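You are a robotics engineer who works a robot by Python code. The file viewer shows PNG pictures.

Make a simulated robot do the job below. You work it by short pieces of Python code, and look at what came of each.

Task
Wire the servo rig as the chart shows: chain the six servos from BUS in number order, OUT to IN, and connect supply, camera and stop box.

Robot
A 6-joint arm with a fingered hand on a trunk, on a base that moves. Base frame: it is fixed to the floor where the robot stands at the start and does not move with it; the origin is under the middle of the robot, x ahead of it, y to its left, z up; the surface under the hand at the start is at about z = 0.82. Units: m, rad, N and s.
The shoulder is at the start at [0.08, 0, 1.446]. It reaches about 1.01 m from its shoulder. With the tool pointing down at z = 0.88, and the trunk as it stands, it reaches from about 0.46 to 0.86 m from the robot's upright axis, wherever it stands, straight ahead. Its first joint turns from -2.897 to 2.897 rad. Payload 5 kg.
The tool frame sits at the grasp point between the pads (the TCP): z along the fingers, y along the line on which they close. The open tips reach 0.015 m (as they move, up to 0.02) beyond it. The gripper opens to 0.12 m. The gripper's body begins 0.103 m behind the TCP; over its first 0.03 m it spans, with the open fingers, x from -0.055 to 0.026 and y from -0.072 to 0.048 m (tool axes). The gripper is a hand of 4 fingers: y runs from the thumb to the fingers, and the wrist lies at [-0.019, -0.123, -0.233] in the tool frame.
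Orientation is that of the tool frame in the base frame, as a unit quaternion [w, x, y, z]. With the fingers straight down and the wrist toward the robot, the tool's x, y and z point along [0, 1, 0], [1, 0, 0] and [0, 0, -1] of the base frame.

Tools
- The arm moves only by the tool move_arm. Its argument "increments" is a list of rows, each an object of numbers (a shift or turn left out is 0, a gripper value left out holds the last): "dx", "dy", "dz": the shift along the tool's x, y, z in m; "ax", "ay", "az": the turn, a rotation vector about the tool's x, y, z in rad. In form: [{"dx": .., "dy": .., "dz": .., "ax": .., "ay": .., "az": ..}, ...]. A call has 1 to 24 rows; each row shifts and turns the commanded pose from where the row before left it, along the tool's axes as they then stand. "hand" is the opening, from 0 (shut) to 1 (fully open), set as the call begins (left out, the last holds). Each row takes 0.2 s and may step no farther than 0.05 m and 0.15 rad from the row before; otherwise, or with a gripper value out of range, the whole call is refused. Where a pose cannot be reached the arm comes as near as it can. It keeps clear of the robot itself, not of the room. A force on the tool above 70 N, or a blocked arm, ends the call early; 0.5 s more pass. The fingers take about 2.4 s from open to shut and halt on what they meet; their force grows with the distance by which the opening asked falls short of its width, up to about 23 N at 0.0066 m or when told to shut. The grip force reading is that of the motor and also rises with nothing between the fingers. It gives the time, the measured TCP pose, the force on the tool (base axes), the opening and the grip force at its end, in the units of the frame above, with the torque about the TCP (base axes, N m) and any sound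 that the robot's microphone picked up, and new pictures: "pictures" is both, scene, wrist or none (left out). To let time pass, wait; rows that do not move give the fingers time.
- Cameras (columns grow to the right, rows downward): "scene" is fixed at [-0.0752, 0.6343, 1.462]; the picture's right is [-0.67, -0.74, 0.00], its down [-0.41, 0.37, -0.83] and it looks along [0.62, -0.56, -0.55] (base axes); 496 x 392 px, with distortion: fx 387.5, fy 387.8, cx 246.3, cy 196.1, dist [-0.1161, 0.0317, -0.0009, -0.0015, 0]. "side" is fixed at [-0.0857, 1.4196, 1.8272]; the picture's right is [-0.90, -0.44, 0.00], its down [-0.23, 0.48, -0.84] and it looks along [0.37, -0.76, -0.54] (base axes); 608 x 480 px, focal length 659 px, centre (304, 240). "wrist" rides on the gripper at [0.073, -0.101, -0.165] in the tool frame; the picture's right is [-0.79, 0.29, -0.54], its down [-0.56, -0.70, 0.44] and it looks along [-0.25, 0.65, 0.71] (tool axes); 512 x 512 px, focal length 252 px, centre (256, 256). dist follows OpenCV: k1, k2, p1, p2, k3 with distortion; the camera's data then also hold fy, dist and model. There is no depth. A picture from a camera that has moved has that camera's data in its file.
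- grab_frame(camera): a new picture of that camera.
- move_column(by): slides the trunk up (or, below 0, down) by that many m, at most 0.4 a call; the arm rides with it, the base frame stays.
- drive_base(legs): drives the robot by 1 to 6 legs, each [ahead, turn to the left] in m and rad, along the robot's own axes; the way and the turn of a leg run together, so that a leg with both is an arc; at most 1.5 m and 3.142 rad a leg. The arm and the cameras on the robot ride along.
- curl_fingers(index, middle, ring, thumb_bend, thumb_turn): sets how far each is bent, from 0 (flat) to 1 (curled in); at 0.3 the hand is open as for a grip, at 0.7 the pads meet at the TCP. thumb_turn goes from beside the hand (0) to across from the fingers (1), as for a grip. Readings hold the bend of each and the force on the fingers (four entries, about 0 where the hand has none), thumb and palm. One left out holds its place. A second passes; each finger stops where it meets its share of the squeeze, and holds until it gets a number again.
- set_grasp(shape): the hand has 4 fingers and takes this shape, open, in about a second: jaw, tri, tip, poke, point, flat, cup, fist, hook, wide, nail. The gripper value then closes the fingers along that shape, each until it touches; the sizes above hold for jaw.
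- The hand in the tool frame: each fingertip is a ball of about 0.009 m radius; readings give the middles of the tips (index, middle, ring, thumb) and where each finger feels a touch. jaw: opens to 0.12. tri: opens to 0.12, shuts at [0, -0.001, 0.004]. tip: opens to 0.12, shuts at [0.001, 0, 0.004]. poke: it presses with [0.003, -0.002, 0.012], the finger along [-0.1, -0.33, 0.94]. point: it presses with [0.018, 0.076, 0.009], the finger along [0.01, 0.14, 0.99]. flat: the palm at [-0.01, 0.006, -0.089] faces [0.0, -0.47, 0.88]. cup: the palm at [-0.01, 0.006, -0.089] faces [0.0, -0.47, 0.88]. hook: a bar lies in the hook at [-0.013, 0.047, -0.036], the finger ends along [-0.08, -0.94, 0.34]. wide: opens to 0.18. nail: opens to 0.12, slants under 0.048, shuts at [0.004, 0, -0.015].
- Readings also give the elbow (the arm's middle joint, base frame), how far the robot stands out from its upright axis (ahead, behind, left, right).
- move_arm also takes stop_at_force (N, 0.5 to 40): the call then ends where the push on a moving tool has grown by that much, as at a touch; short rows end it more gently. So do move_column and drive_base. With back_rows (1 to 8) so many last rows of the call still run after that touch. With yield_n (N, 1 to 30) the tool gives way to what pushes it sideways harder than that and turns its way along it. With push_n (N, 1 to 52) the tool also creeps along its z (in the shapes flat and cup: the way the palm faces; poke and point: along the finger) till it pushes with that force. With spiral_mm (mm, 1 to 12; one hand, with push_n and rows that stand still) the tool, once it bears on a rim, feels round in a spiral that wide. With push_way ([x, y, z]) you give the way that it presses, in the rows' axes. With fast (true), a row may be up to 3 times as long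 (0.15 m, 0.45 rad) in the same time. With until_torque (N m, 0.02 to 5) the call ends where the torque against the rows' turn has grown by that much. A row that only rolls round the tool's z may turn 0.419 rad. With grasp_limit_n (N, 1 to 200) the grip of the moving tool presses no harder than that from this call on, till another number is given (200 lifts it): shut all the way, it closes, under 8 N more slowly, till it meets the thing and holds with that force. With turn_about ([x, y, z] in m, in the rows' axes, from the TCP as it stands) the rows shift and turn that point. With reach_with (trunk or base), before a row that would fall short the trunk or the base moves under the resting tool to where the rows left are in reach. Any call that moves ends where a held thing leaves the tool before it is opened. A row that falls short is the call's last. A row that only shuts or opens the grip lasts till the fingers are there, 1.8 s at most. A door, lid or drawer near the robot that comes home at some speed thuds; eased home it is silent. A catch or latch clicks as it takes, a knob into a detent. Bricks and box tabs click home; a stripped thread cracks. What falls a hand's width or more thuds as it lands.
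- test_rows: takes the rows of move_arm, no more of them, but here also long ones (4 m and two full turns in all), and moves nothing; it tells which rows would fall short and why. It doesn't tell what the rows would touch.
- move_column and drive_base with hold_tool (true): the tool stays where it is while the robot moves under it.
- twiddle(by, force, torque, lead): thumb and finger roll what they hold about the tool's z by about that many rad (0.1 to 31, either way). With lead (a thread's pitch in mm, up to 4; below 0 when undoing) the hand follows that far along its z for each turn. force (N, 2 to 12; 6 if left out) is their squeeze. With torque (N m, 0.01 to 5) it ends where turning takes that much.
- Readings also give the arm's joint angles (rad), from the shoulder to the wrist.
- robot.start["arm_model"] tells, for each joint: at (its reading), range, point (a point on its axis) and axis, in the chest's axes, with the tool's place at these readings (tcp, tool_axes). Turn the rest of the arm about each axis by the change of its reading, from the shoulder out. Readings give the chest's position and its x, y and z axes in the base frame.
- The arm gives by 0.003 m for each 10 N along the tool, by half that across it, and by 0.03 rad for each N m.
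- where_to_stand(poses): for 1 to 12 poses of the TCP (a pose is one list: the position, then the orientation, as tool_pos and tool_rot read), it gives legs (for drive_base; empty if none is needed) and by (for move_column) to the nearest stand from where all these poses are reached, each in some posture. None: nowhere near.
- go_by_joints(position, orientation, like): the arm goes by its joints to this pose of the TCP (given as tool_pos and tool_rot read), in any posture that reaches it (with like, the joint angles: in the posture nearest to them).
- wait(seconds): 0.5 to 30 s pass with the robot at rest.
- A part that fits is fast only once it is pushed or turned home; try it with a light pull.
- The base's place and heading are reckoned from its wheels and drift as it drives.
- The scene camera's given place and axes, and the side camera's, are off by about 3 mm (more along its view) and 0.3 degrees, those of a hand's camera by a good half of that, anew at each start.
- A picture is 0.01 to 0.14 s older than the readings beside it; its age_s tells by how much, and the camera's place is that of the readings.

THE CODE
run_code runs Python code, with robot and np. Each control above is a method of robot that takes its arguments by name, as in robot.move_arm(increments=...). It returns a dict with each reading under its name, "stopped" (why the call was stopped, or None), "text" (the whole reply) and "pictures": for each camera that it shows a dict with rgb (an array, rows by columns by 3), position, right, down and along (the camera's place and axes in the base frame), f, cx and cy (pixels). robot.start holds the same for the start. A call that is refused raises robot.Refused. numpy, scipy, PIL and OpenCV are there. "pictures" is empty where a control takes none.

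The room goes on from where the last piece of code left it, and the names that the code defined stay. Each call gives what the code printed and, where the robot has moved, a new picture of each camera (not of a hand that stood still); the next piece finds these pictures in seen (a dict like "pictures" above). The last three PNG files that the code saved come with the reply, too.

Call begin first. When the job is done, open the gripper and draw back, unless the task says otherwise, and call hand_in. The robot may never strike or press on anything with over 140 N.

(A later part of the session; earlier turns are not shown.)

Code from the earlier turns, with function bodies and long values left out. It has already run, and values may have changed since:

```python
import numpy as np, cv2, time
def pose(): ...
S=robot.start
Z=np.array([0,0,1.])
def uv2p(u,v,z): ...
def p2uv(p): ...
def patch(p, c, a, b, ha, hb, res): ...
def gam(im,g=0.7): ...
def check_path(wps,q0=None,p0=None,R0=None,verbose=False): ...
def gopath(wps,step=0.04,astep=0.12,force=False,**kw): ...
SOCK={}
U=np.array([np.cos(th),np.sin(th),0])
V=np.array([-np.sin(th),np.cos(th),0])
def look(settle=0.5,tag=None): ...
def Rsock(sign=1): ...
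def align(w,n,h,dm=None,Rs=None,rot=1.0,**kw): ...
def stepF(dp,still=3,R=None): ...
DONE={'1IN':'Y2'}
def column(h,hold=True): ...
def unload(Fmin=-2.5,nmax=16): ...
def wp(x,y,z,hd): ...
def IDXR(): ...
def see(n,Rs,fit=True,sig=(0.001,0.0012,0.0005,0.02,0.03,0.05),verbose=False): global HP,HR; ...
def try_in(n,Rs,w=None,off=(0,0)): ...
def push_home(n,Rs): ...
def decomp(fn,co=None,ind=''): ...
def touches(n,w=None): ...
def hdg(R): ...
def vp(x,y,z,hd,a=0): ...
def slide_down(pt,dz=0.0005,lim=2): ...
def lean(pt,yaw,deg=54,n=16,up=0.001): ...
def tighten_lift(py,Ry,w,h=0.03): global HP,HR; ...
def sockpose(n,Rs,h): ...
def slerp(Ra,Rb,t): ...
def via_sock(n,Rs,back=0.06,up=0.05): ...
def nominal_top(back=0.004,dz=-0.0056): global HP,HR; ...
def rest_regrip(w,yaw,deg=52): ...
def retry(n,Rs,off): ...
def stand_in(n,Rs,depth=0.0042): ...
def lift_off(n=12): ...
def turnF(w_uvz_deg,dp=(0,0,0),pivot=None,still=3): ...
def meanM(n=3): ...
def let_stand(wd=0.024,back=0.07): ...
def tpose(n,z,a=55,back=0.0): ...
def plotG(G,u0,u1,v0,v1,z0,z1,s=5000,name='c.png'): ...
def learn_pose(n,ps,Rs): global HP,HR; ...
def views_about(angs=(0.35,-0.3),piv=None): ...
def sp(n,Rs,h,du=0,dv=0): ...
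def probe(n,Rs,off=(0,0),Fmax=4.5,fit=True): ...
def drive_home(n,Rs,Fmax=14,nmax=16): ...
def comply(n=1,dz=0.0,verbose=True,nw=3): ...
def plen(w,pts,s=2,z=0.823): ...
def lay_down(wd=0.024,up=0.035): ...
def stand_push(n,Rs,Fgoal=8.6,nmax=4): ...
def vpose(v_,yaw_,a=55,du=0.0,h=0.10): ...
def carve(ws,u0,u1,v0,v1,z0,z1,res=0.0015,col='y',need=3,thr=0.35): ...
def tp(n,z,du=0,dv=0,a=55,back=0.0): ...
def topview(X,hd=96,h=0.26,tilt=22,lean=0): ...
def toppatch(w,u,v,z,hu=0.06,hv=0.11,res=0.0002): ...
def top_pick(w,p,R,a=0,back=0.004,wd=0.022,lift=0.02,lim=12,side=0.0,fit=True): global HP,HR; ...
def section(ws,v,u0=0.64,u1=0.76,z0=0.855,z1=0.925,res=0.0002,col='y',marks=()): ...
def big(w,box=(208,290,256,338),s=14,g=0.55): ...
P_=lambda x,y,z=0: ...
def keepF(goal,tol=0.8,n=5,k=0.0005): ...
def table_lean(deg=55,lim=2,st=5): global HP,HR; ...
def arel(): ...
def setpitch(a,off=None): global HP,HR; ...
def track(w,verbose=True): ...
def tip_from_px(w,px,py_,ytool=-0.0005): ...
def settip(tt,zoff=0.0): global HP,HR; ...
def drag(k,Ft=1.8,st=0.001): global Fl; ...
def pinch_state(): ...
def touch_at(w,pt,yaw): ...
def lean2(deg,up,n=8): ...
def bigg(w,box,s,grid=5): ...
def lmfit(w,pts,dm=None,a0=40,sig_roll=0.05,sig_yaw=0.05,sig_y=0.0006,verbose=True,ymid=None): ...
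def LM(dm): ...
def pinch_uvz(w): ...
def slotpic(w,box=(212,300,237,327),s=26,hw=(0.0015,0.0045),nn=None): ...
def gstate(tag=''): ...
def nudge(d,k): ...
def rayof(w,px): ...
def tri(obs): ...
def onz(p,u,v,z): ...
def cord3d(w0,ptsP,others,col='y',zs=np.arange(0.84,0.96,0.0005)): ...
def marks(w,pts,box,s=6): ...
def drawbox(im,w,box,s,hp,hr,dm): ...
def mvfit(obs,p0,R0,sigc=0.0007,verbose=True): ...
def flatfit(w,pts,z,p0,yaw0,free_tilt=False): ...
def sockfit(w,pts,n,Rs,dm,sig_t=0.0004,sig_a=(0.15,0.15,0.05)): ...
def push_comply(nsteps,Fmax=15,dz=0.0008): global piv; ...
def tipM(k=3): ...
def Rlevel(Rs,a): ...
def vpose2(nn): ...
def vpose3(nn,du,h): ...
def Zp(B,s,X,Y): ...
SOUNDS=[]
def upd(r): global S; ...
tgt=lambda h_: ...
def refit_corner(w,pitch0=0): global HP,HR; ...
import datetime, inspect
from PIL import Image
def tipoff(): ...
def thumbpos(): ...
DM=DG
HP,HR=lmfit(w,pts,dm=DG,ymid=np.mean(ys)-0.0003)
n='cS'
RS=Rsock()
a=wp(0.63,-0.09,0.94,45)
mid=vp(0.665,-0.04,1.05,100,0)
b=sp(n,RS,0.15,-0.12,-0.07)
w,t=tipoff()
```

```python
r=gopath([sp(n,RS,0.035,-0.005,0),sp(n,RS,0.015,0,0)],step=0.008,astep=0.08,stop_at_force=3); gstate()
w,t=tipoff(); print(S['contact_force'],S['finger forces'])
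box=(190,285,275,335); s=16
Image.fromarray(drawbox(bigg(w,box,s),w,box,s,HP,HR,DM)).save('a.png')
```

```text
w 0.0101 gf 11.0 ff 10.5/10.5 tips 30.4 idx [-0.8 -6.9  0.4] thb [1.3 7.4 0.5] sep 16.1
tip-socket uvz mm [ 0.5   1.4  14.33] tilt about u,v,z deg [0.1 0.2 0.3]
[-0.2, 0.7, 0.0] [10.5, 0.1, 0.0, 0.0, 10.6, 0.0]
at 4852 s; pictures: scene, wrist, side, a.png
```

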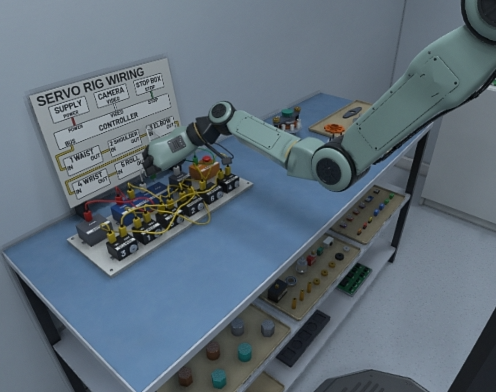

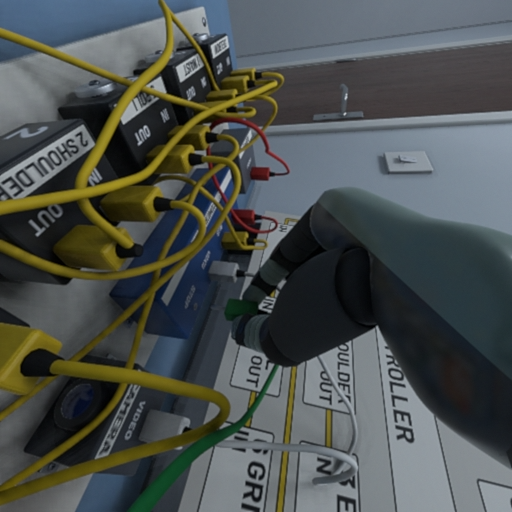

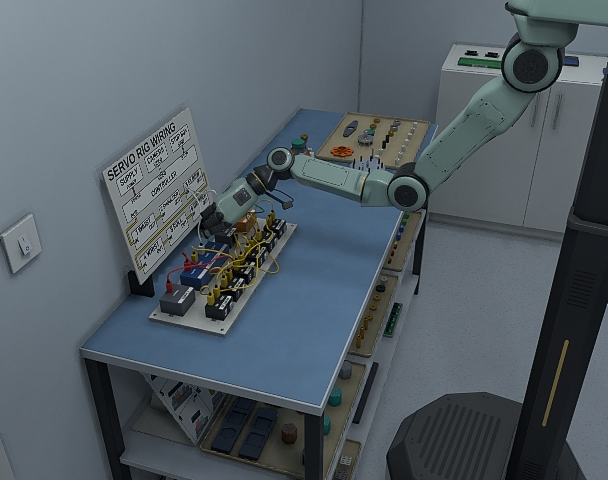

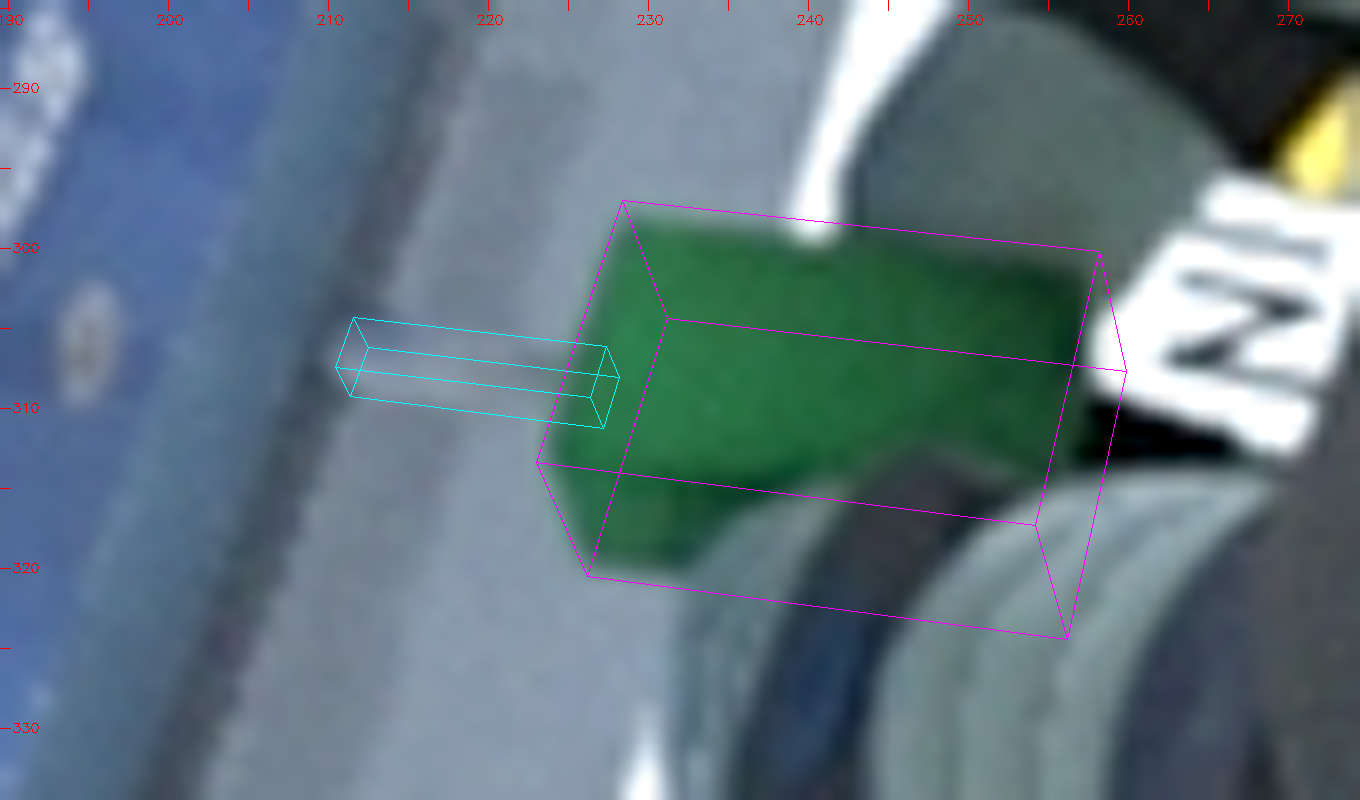

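```python
align(w,n,0.004,Rs=RS,stop_at_force=3)
w,t=tipoff()
for i in range(9):
    F=stepF(-U*np.clip(t[0]*0.6,-0.0008,0.0008)-V*np.clip(t[1]*0.6,-0.0008,0.0008)-Z*0.0007)
    print(F.round(1),end=' ')
    w,t=tipoff()
    if F[2]>1.1 or t[2]<-0.002: break
gstate()
Image.fromarray(slotpic(w,(200,295,228,318),28,hw=(0.002,0.002))).save('a.png')
```

```text
tip-socket uvz mm [-0.49 -0.06  4.94] tilt about u,v,z deg [-0.1 -0.  -0.3]
[-0.1 -0.4 -0.2] tip-socket uvz mm [-0.39 -0.1   5.01] tilt about u,v,z deg [-0.1 -0.  -0.2]
[-0.2 -0.  -0. ] tip-socket uvz mm [ 0.05 -0.97  4.07] tilt about u,v,z deg [-0.2 -0.  -0.2]
[-0.2  0.1 -0.5] tip-socket uvz mm [-0.78 -0.27  4.03] tilt about u,v,z deg [-0.2 -0.  -0.2]
[-0.4 -0.3 -0.1] tip-socket uvz mm [0.22 0.57 2.67] tilt about u,v,z deg [-0.2 -0.1 -0.2]
[-0.3  0.  -0.5] tip-socket uvz mm [-0.18 -0.21  2.4 ] tilt about u,v,z deg [-0.3 -0.  -0.3]
[-0.1  0.3 -0.2] tip-socket uvz mm [-0.09 -0.06  1.29] tilt about u,v,z deg [-0.2 -0.1 -0.2]
[ 0.5  0.1 -0.2] tip-socket uvz mm [-0.28 -0.27  0.16] tilt about u,v,z deg [-0.2 -0.  -0.2]
[-0.3 -0.4  0.3] tip-socket uvz mm [ 0.43  0.12 -0.85] tilt about u,v,z deg [-0.2 -0.1 -0.3]
[ 0.  -0.   0.1] tip-socket uvz mm [ 0.43  0.13 -0.84] tilt about u,v,z deg [-0.2 -0.1 -0.3]
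 w 0.0086 gf 10.1 ff 9.8/9.8 tips 28.4 idx [-0.9 -5.8  0. ] thb [0.8 6.5 1.6] sep 16.0
at 4865 s; pictures: scene, wrist, side, a.png
```

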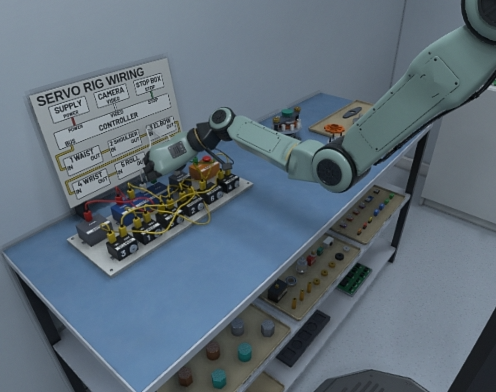

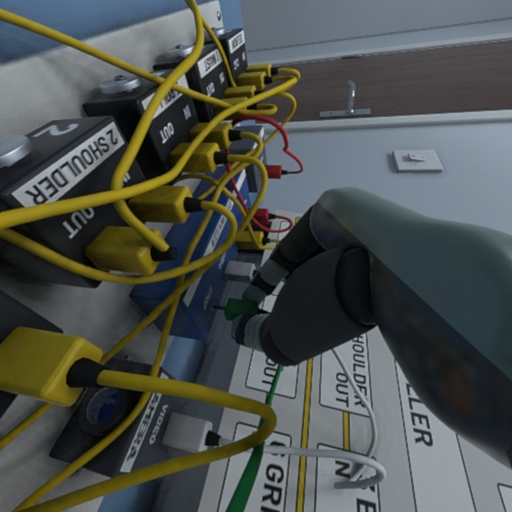

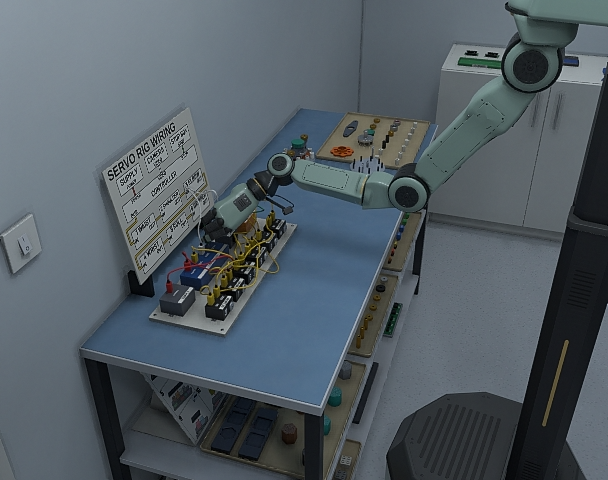

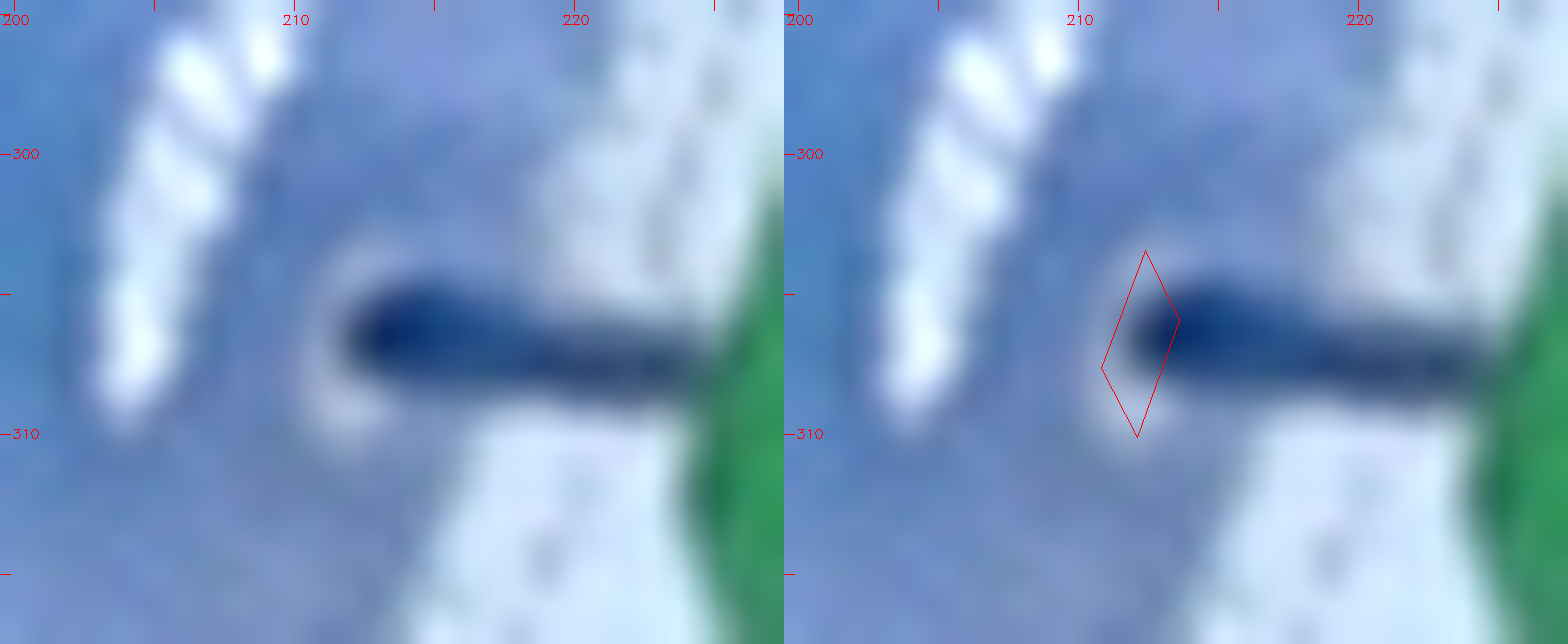

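```python
for i in range(6):
    dp=U*np.clip(F[0]*0.0004,-0.0004,0.0004)+V*np.clip((F[1])*0.0004,-0.0004,0.0004)-Z*0.0007
    F=stepF(dp)
    print(F.round(1),end=' ')
    w,t=tipoff()
    if F[2]>3: break
gstate()
Image.fromarray(bigg(w,(200,288,270,330),20)).save('a.png')
```

```text
[-0.1  0.1  0.4] tip-socket uvz mm [ 0.65  0.47 -2.01] tilt about u,v,z deg [-0.3 -0.1 -0.1]
[ 0.5 -0.1  0.9] tip-socket uvz mm [ 0.65  0.43 -2.03] tilt about u,v,z deg [-0.3 -0.1 -0.1]
[0.3 0.2 1.5] tip-socket uvz mm [-0.1   0.19 -2.41] tilt about u,v,z deg [-0.2 -0.  -0.2]
[ 0.1 -0.   1.6] tip-socket uvz mm [-0.15  0.14 -3.01] tilt about u,v,z deg [-0.2 -0.2 -0.2]
[0.4 0.2 2.6] tip-socket uvz mm [ 1.02 -0.12 -4.12] tilt about u,v,z deg [-0.2 -0.1 -0.3]
[0.4 0.4 3.5] tip-socket uvz mm [ 0.04 -0.64 -4.36] tilt about u,v,z deg [-0.3 -0.2 -0.2]
 w 0.0094 gf 11.1 ff 10.7/10.6 tips 28.4 idx [ 0.1 -7.3 -0.9] thb [0.1 5.2 1.6] sep 15.8
at 4874 s; pictures: scene, wrist, side, a.png
```

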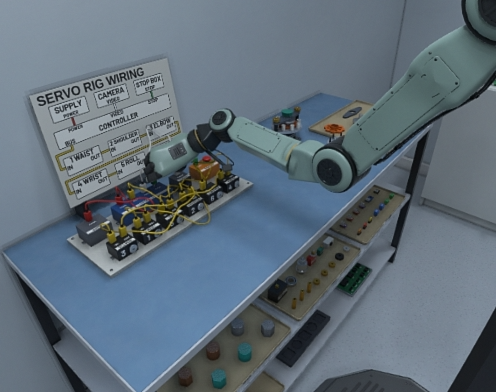

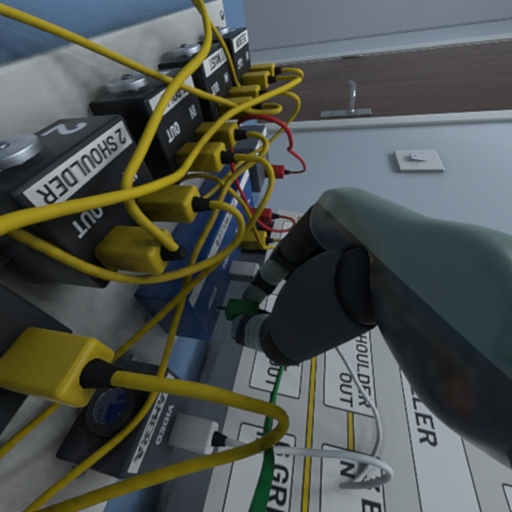

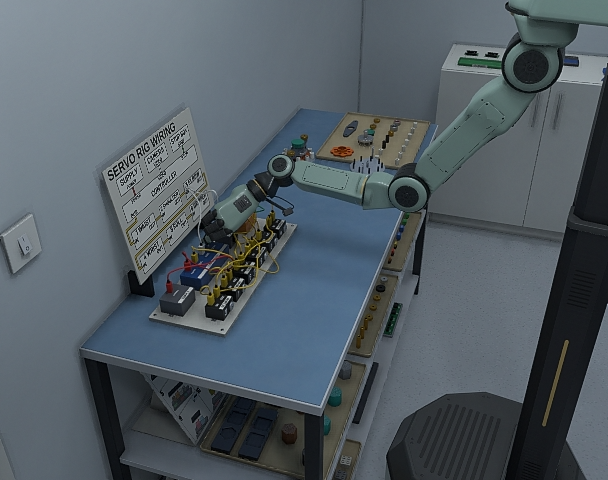

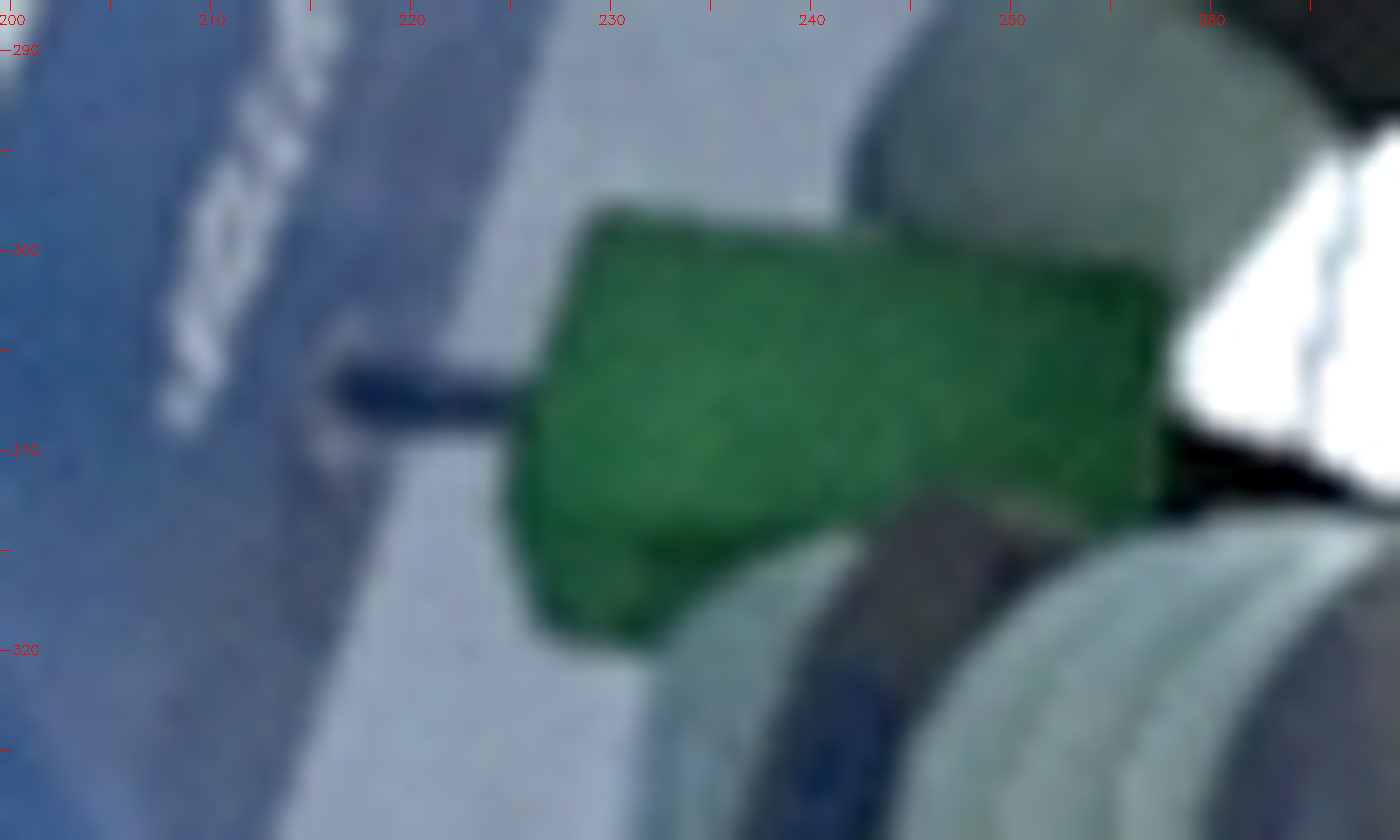

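```python
p,R=pose(); piv=R.T@(SOCK[n]-Z*0.003-p)
ns=len(SOUNDS)
for k in range(14):
    ev=push_comply(1,12,0.0008)
    if ev or len(SOUNDS)>ns: break
w,t=tipoff(); gstate(); print(S.get('touch'),S['finger forces'],SOUNDS[ns:])
Image.fromarray(bigg(w,(200,280,280,340),16)).save('a.png')
```

```text
[0.2 0.  0.1] [0.2 0.  2.1] [ 0.043 -0.003  0.02 ] z 1.7 ff 10.6 []
[-0.3 -0.   0.3] [ 0.2 -0.1  2.1] [ 0.002  0.02  -0.013] z 1.0 ff 10.6 []
[ 0.  -0.3 -0. ] [-0.  -0.2  3.9] [ 0.001 -0.002 -0.006] z 0.7 ff 10.7 []
[-0.  0.  0.] [-0.5 -1.   4.3] [ 0.018 -0.02  -0.006] z 99.7 ff 9.7 []
[ 0.7  0.  -0. ] [ 0.  -0.7  4. ] [ 0.01  -0.002 -0.017] z 98.9 ff 9.9 []
[ 0.2 -0.  -0.1] [-1.3 -0.5  4.9] [ 0.017 -0.042  0.016] z 97.8 ff 10.2 []
[ 0.  -1.5  0.3] [ 0.  -0.1  4.4] [-0.     0.002  0.017] z 98.2 ff 10.1 []
[0.  0.  0.7] [-0.2  0.1  5.6] [ 0.009  0.    -0.017] z 97.3 ff 10.5 []
[ 0.1 -0.  -0. ] [0.1 0.3 5.8] [ 0.008 -0.01  -0.035] z 96.9 ff 10.8 []
[-0.  0. -0.] [ 0.2 -0.3  6.9] [ 0.008  0.018 -0.015] z 97.0 ff 10.1 []
[ 0.   0.  -0.1] [-0.1 -0.2  6.9] [ 0.02   0.003 -0.022] z 96.9 ff 10.1 []
[0.1 0.5 0. ] [-0.4  0.   8.7] [ 0.005  0.027 -0.017] z 96.3 ff 10.8 []
  [SOUND] heard: snap
EVENT [-0.3 -0.   7.1] ['heard: snap']
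tip-socket uvz mm [  0.57  -0.73 -13.11] tilt about u,v,z deg [ 1.3 -1.8  0.7]
 w 0.0112 gf 10.5 ff 10.6/11.1 tips 28.3 idx [ 0.9 -5.6 -0.2] thb [-0.2  7.1  1.6] sep 15.5
[[0.0022, 0.0085, 0.0043], None, None, [0.0012, -0.007, 0.0041]] [10.6, 0.1, 0.1, 0.1, 11.1, 0.0] [(4924.2, 'heard: snap')]
at 4925 s; pictures: scene, wrist, side, a.png
```

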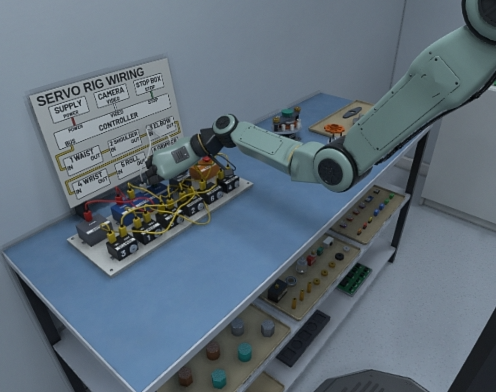

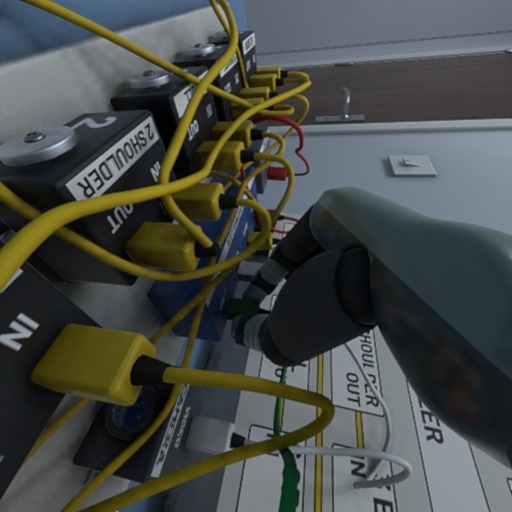

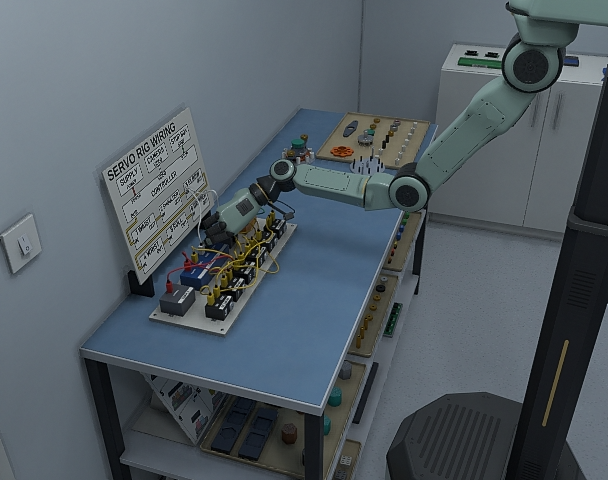

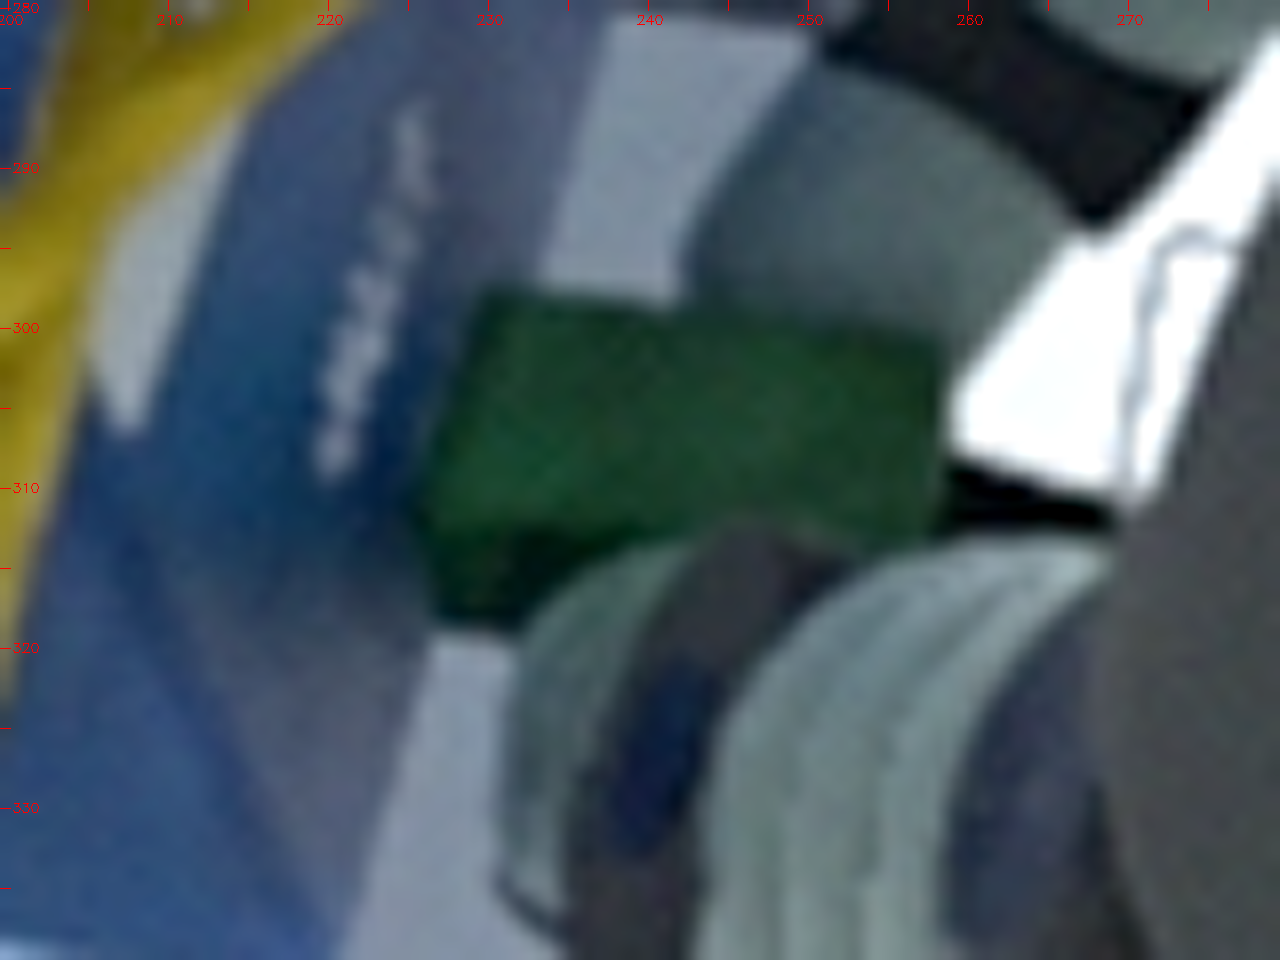

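```python
push_comply(2,10,0.0008)
unload(Fmin=-2)
print(tipM()); gstate()
w=look()
Image.fromarray(bigg(w,(200,280,280,340),14)).save('a.png')
```

```text
[ 0.  0. -0.] [-0.2  0.2  6.1] [ 0.032 -0.004 -0.014] z 93.7 ff 10.8 []
[ 0.9 -0.  -0.2] [-0.5  0.8  6. ] [-0.029 -0.006 -0.007] z 92.8 ff 10.9 []
pull 6.1/92.8 4.7/93.0 3.4/93.2 2.0/93.8 -0.2/94.2 -2.0/94.2 F [-0.5 -0.1 -2. ]
(array([-0.2561, -0.0301, -2.3733]), array([-0.0363, -0.0042,  0.    ]))
 w 0.0112 gf 11.2 ff 10.0/10.3 tips 28.7 idx [ 1.2 -4.9 -0.2] thb [0.7 7.2 1.1] sep 16.5
at 4939 s; pictures: scene, wrist, side, a.png
```

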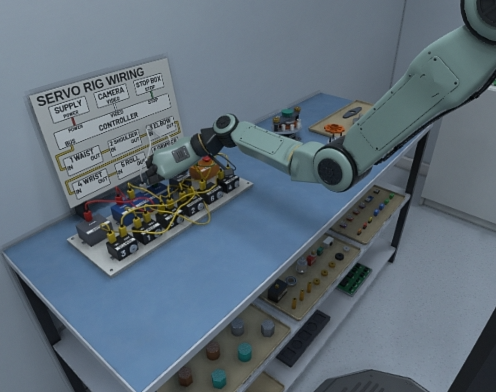

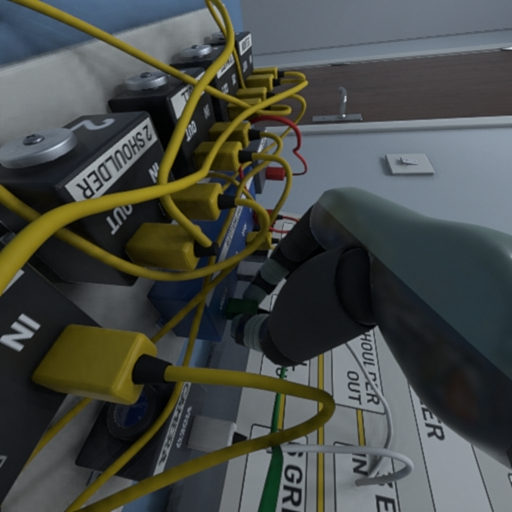

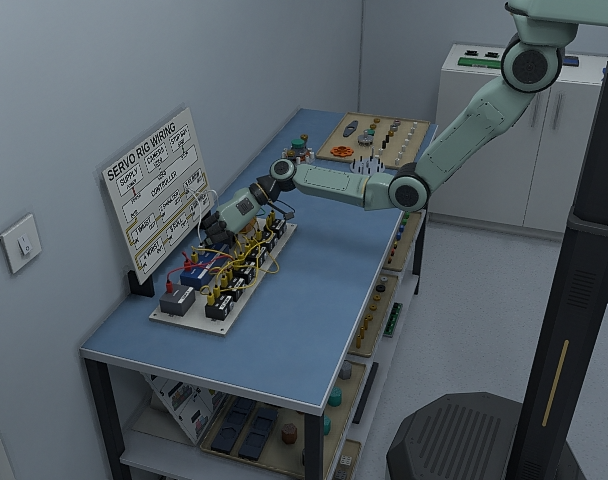

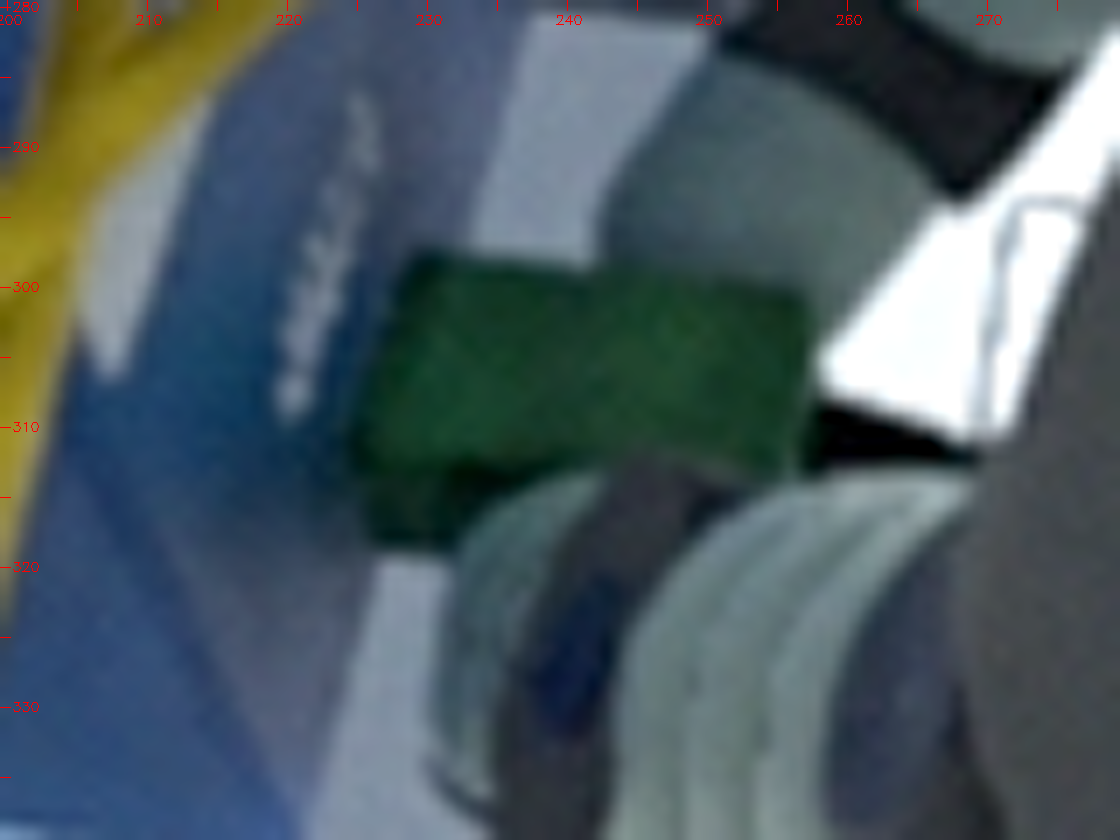

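```python
DONE[n]=True
for i in range(3):
    F=stepF(-Z*0.0007); print(F.round(1))
    if F[2]>-1: break
r=upd(robot.move_arm(increments=[{}]*5,hand=0.017/0.12)); gstate(); print(S.get('touch'),S['finger forces'])
p,R=pose(); d=-R[:,2]
r=gopath([(p+d*0.012+Z*0.004,R),(p+d*0.04+Z*0.015,R)],step=0.006,astep=0.08,stop_at_force=3)
print(S.get('touch'),S['finger forces'],S['contact_force'])
```

```text
[-0.2  0.5 -2.7]
[-0.6  0.1 -1.4]
[-1.3 -0.4  0.6]
 w 0.0151 gf 0.1 ff 0.1/0.2 tips 35.2
None [0.1, 0.0, 0.0, 0.1, 0.2, 0.0]
None [0.0, 0.0, 0.0, 0.0, 0.0, 0.0] [0.5, -0.2, -0.4]
at 4946 s; pictures: scene, wrist, side
```

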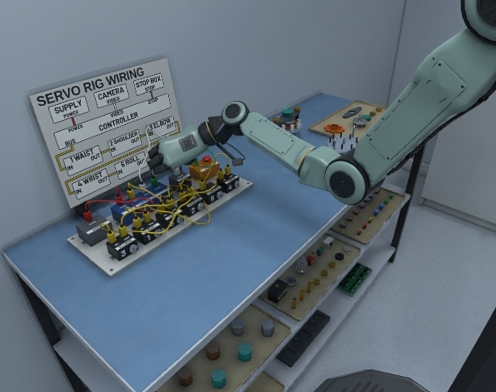

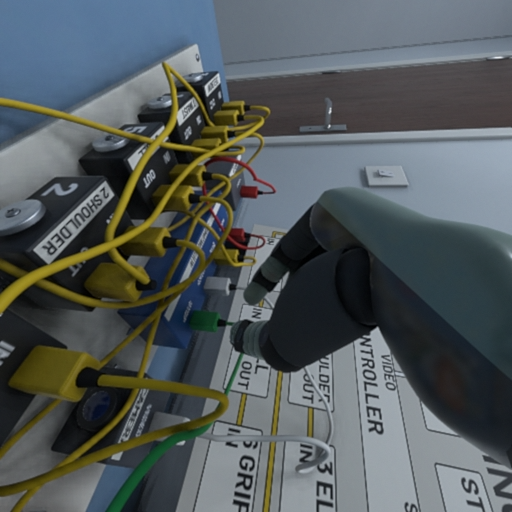

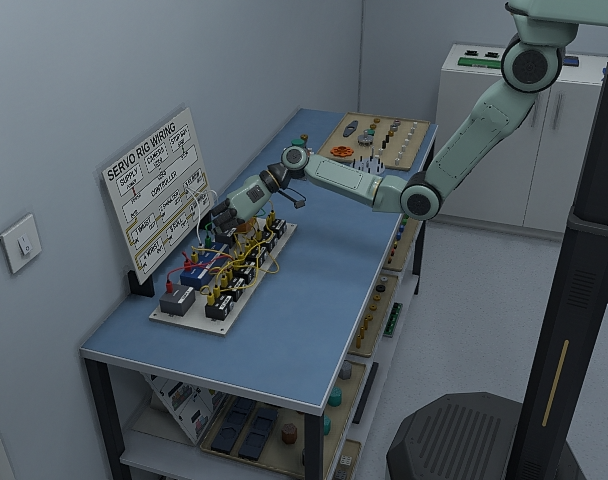

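```python
p,R=pose(); d=-R[:,2]
r=gopath([(p+d*0.03+Z*0.02,R),(p+d*0.09+Z*0.06,R)],step=0.012,astep=0.08,stop_at_force=3)
print(S.get('touch'),S['finger forces'],S['contact_force'],SOUNDS[-3:])
print(DONE); print({k:(p2uv(v)*1000).round(0) for k,v in SOCK.items()})
```

```text
None [0.1, 0.0, 0.1, 0.0, 0.0, 0.1] [-0.5, 0.7, 0.0] [(4722.2, 'heard: snap'), (4924.2, 'heard: snap')]
{'1IN': 'Y2', 'BUS': 'Y2', '1OUT': 'Y3', '2IN': 'Y3', '3IN': 'Y1', '2OUT': 'Y1', '4IN': 'Y5', '3OUT': 'Y5', '5IN': 'Y4', '4OUT': 'Y4', '5OUT': 'Y6', '6IN': 'Y6', 'cP': True, 'supP': True, 'cV': True, 'camV': True, 'boxS': True, 'cS': True}
{'3IN': array([705., 308., 864.]), '3OUT': array([705., 278., 864.]), '1IN': array([705., 232., 864.]), '1OUT': array([705., 202., 864.]), '5IN': array([705., 156., 864.]), '5OUT': array([705., 125., 864.]), '2IN': array([705.,  79., 864.]), '2OUT': array([705.,  49., 864.]), '6IN': array([705.,   3., 864.]), '6OUT': array([705., -27., 864.]), '4IN': array([705., -73., 864.]), '4OUT': array([ 705., -103.,  864.]), 'supP': array([817., 303., 870.]), 'cP': array([817., 208., 870.]), 'BUS': array([817., 168., 870.]), 'cV': array([817., 128., 870.]), 'cS': array([817.,  88., 870.]), 'camV': array([817.,   2., 870.]), 'boxS': array([817., -76., 870.])}
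at 4952 s; pictures: scene, wrist, side
```

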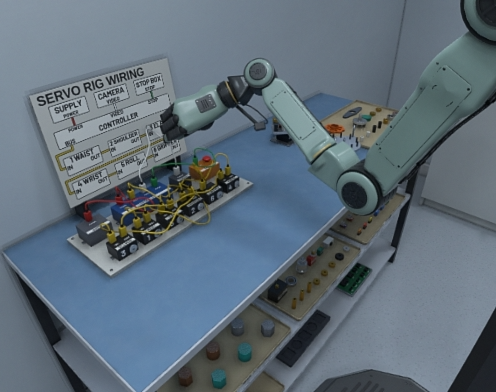

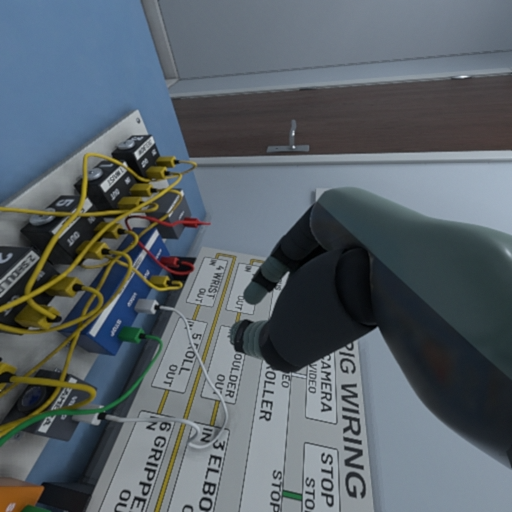

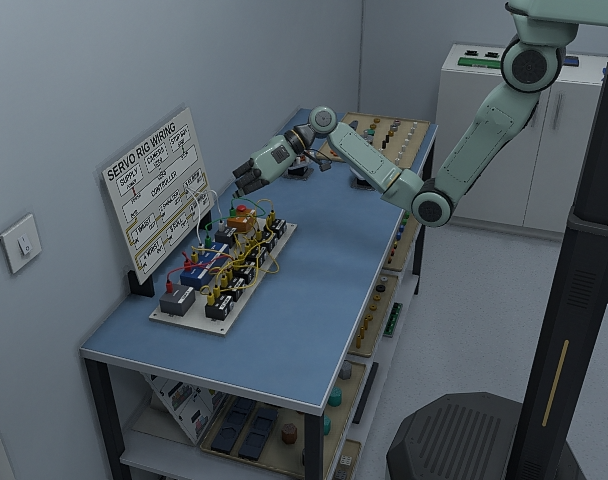

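```python
path=[vp(0.62,0.10,1.08,150,-20),vp(0.60,0.05,1.08,100,0)]
tv=topview(uv2p(0.72,-0.02,0.87),hd=96,h=0.33)
print(tv[0],check_path(path+[tv]))
r=gopath(path,step=0.03,astep=0.12,stop_at_force=5)
column(-0.10)
print(check_path([tv]))
```

```text
[0.7557 0.0052 1.0092] (1.3309412669316274e-07, np.float64(0.3285692587526239), np.float64(1.0429791126390964), array([ 0.0256,  0.8219,  0.    ,  1.166 ,  0.0342, -1.7284, -0.1205]))
(7.872274679978062e-10, np.float64(0.32071882244675987), np.float64(1.0543947468469863), array([ 0.0256,  0.8523,  0.    ,  1.1964,  0.0345, -1.7891, -0.1184]))
at 4960 s; pictures: scene, wrist, side
```

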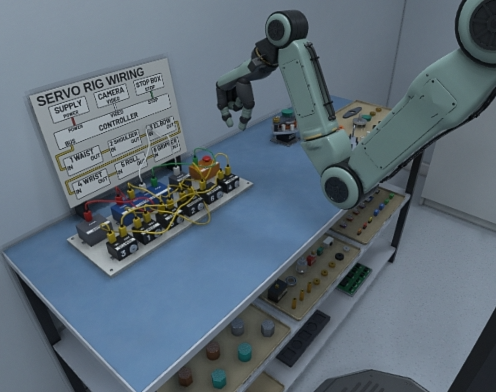

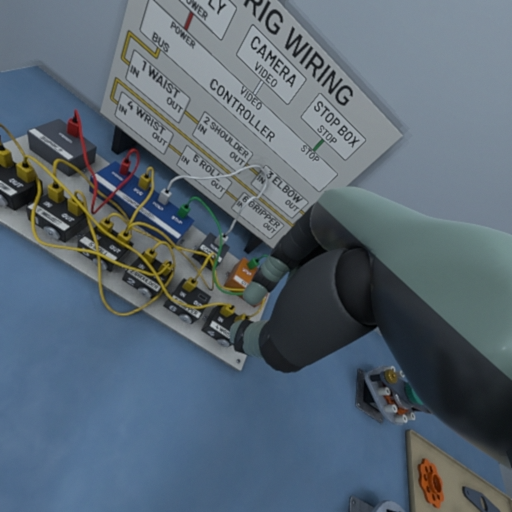

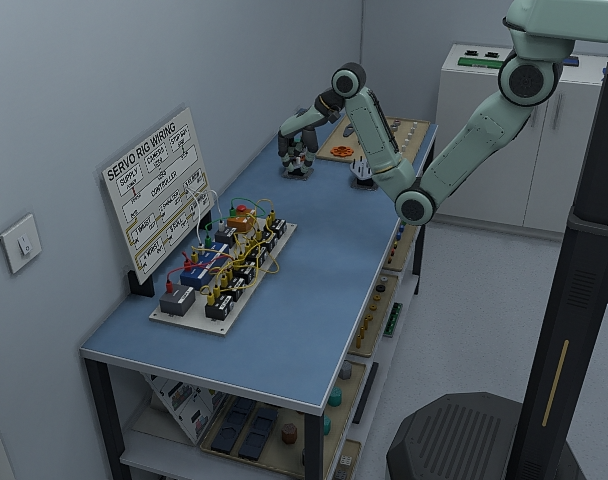

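```python
views=[]
for v in (-0.03,0.11,0.24):
    tv=topview(uv2p(0.70,v,0.87),hd=96,h=0.335)
    ck=check_path([tv]); print(tv[0],ck[:3])
    if ck[0]<0.002:
        gopath([tv],step=0.03,astep=0.12,stop_at_force=4); views.append(look())
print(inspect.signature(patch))
for i,(w,v) in enumerate(zip(views,(-0.03,0.11,0.24))):
    im=gam(patch(w,uv2p(0.735,v+0.06,0.885),U,V,0.14,0.16,0.00028))
    Image.fromarray(im).save('v%d.png'%i)
```

```text
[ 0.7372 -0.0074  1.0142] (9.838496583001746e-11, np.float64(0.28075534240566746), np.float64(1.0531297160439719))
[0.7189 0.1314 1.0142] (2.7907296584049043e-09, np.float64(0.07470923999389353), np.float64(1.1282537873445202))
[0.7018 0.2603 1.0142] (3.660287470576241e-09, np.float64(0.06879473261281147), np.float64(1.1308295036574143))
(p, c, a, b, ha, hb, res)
at 4981 s; pictures: scene, wrist, side, v0.png, v1.png, v2.png
```

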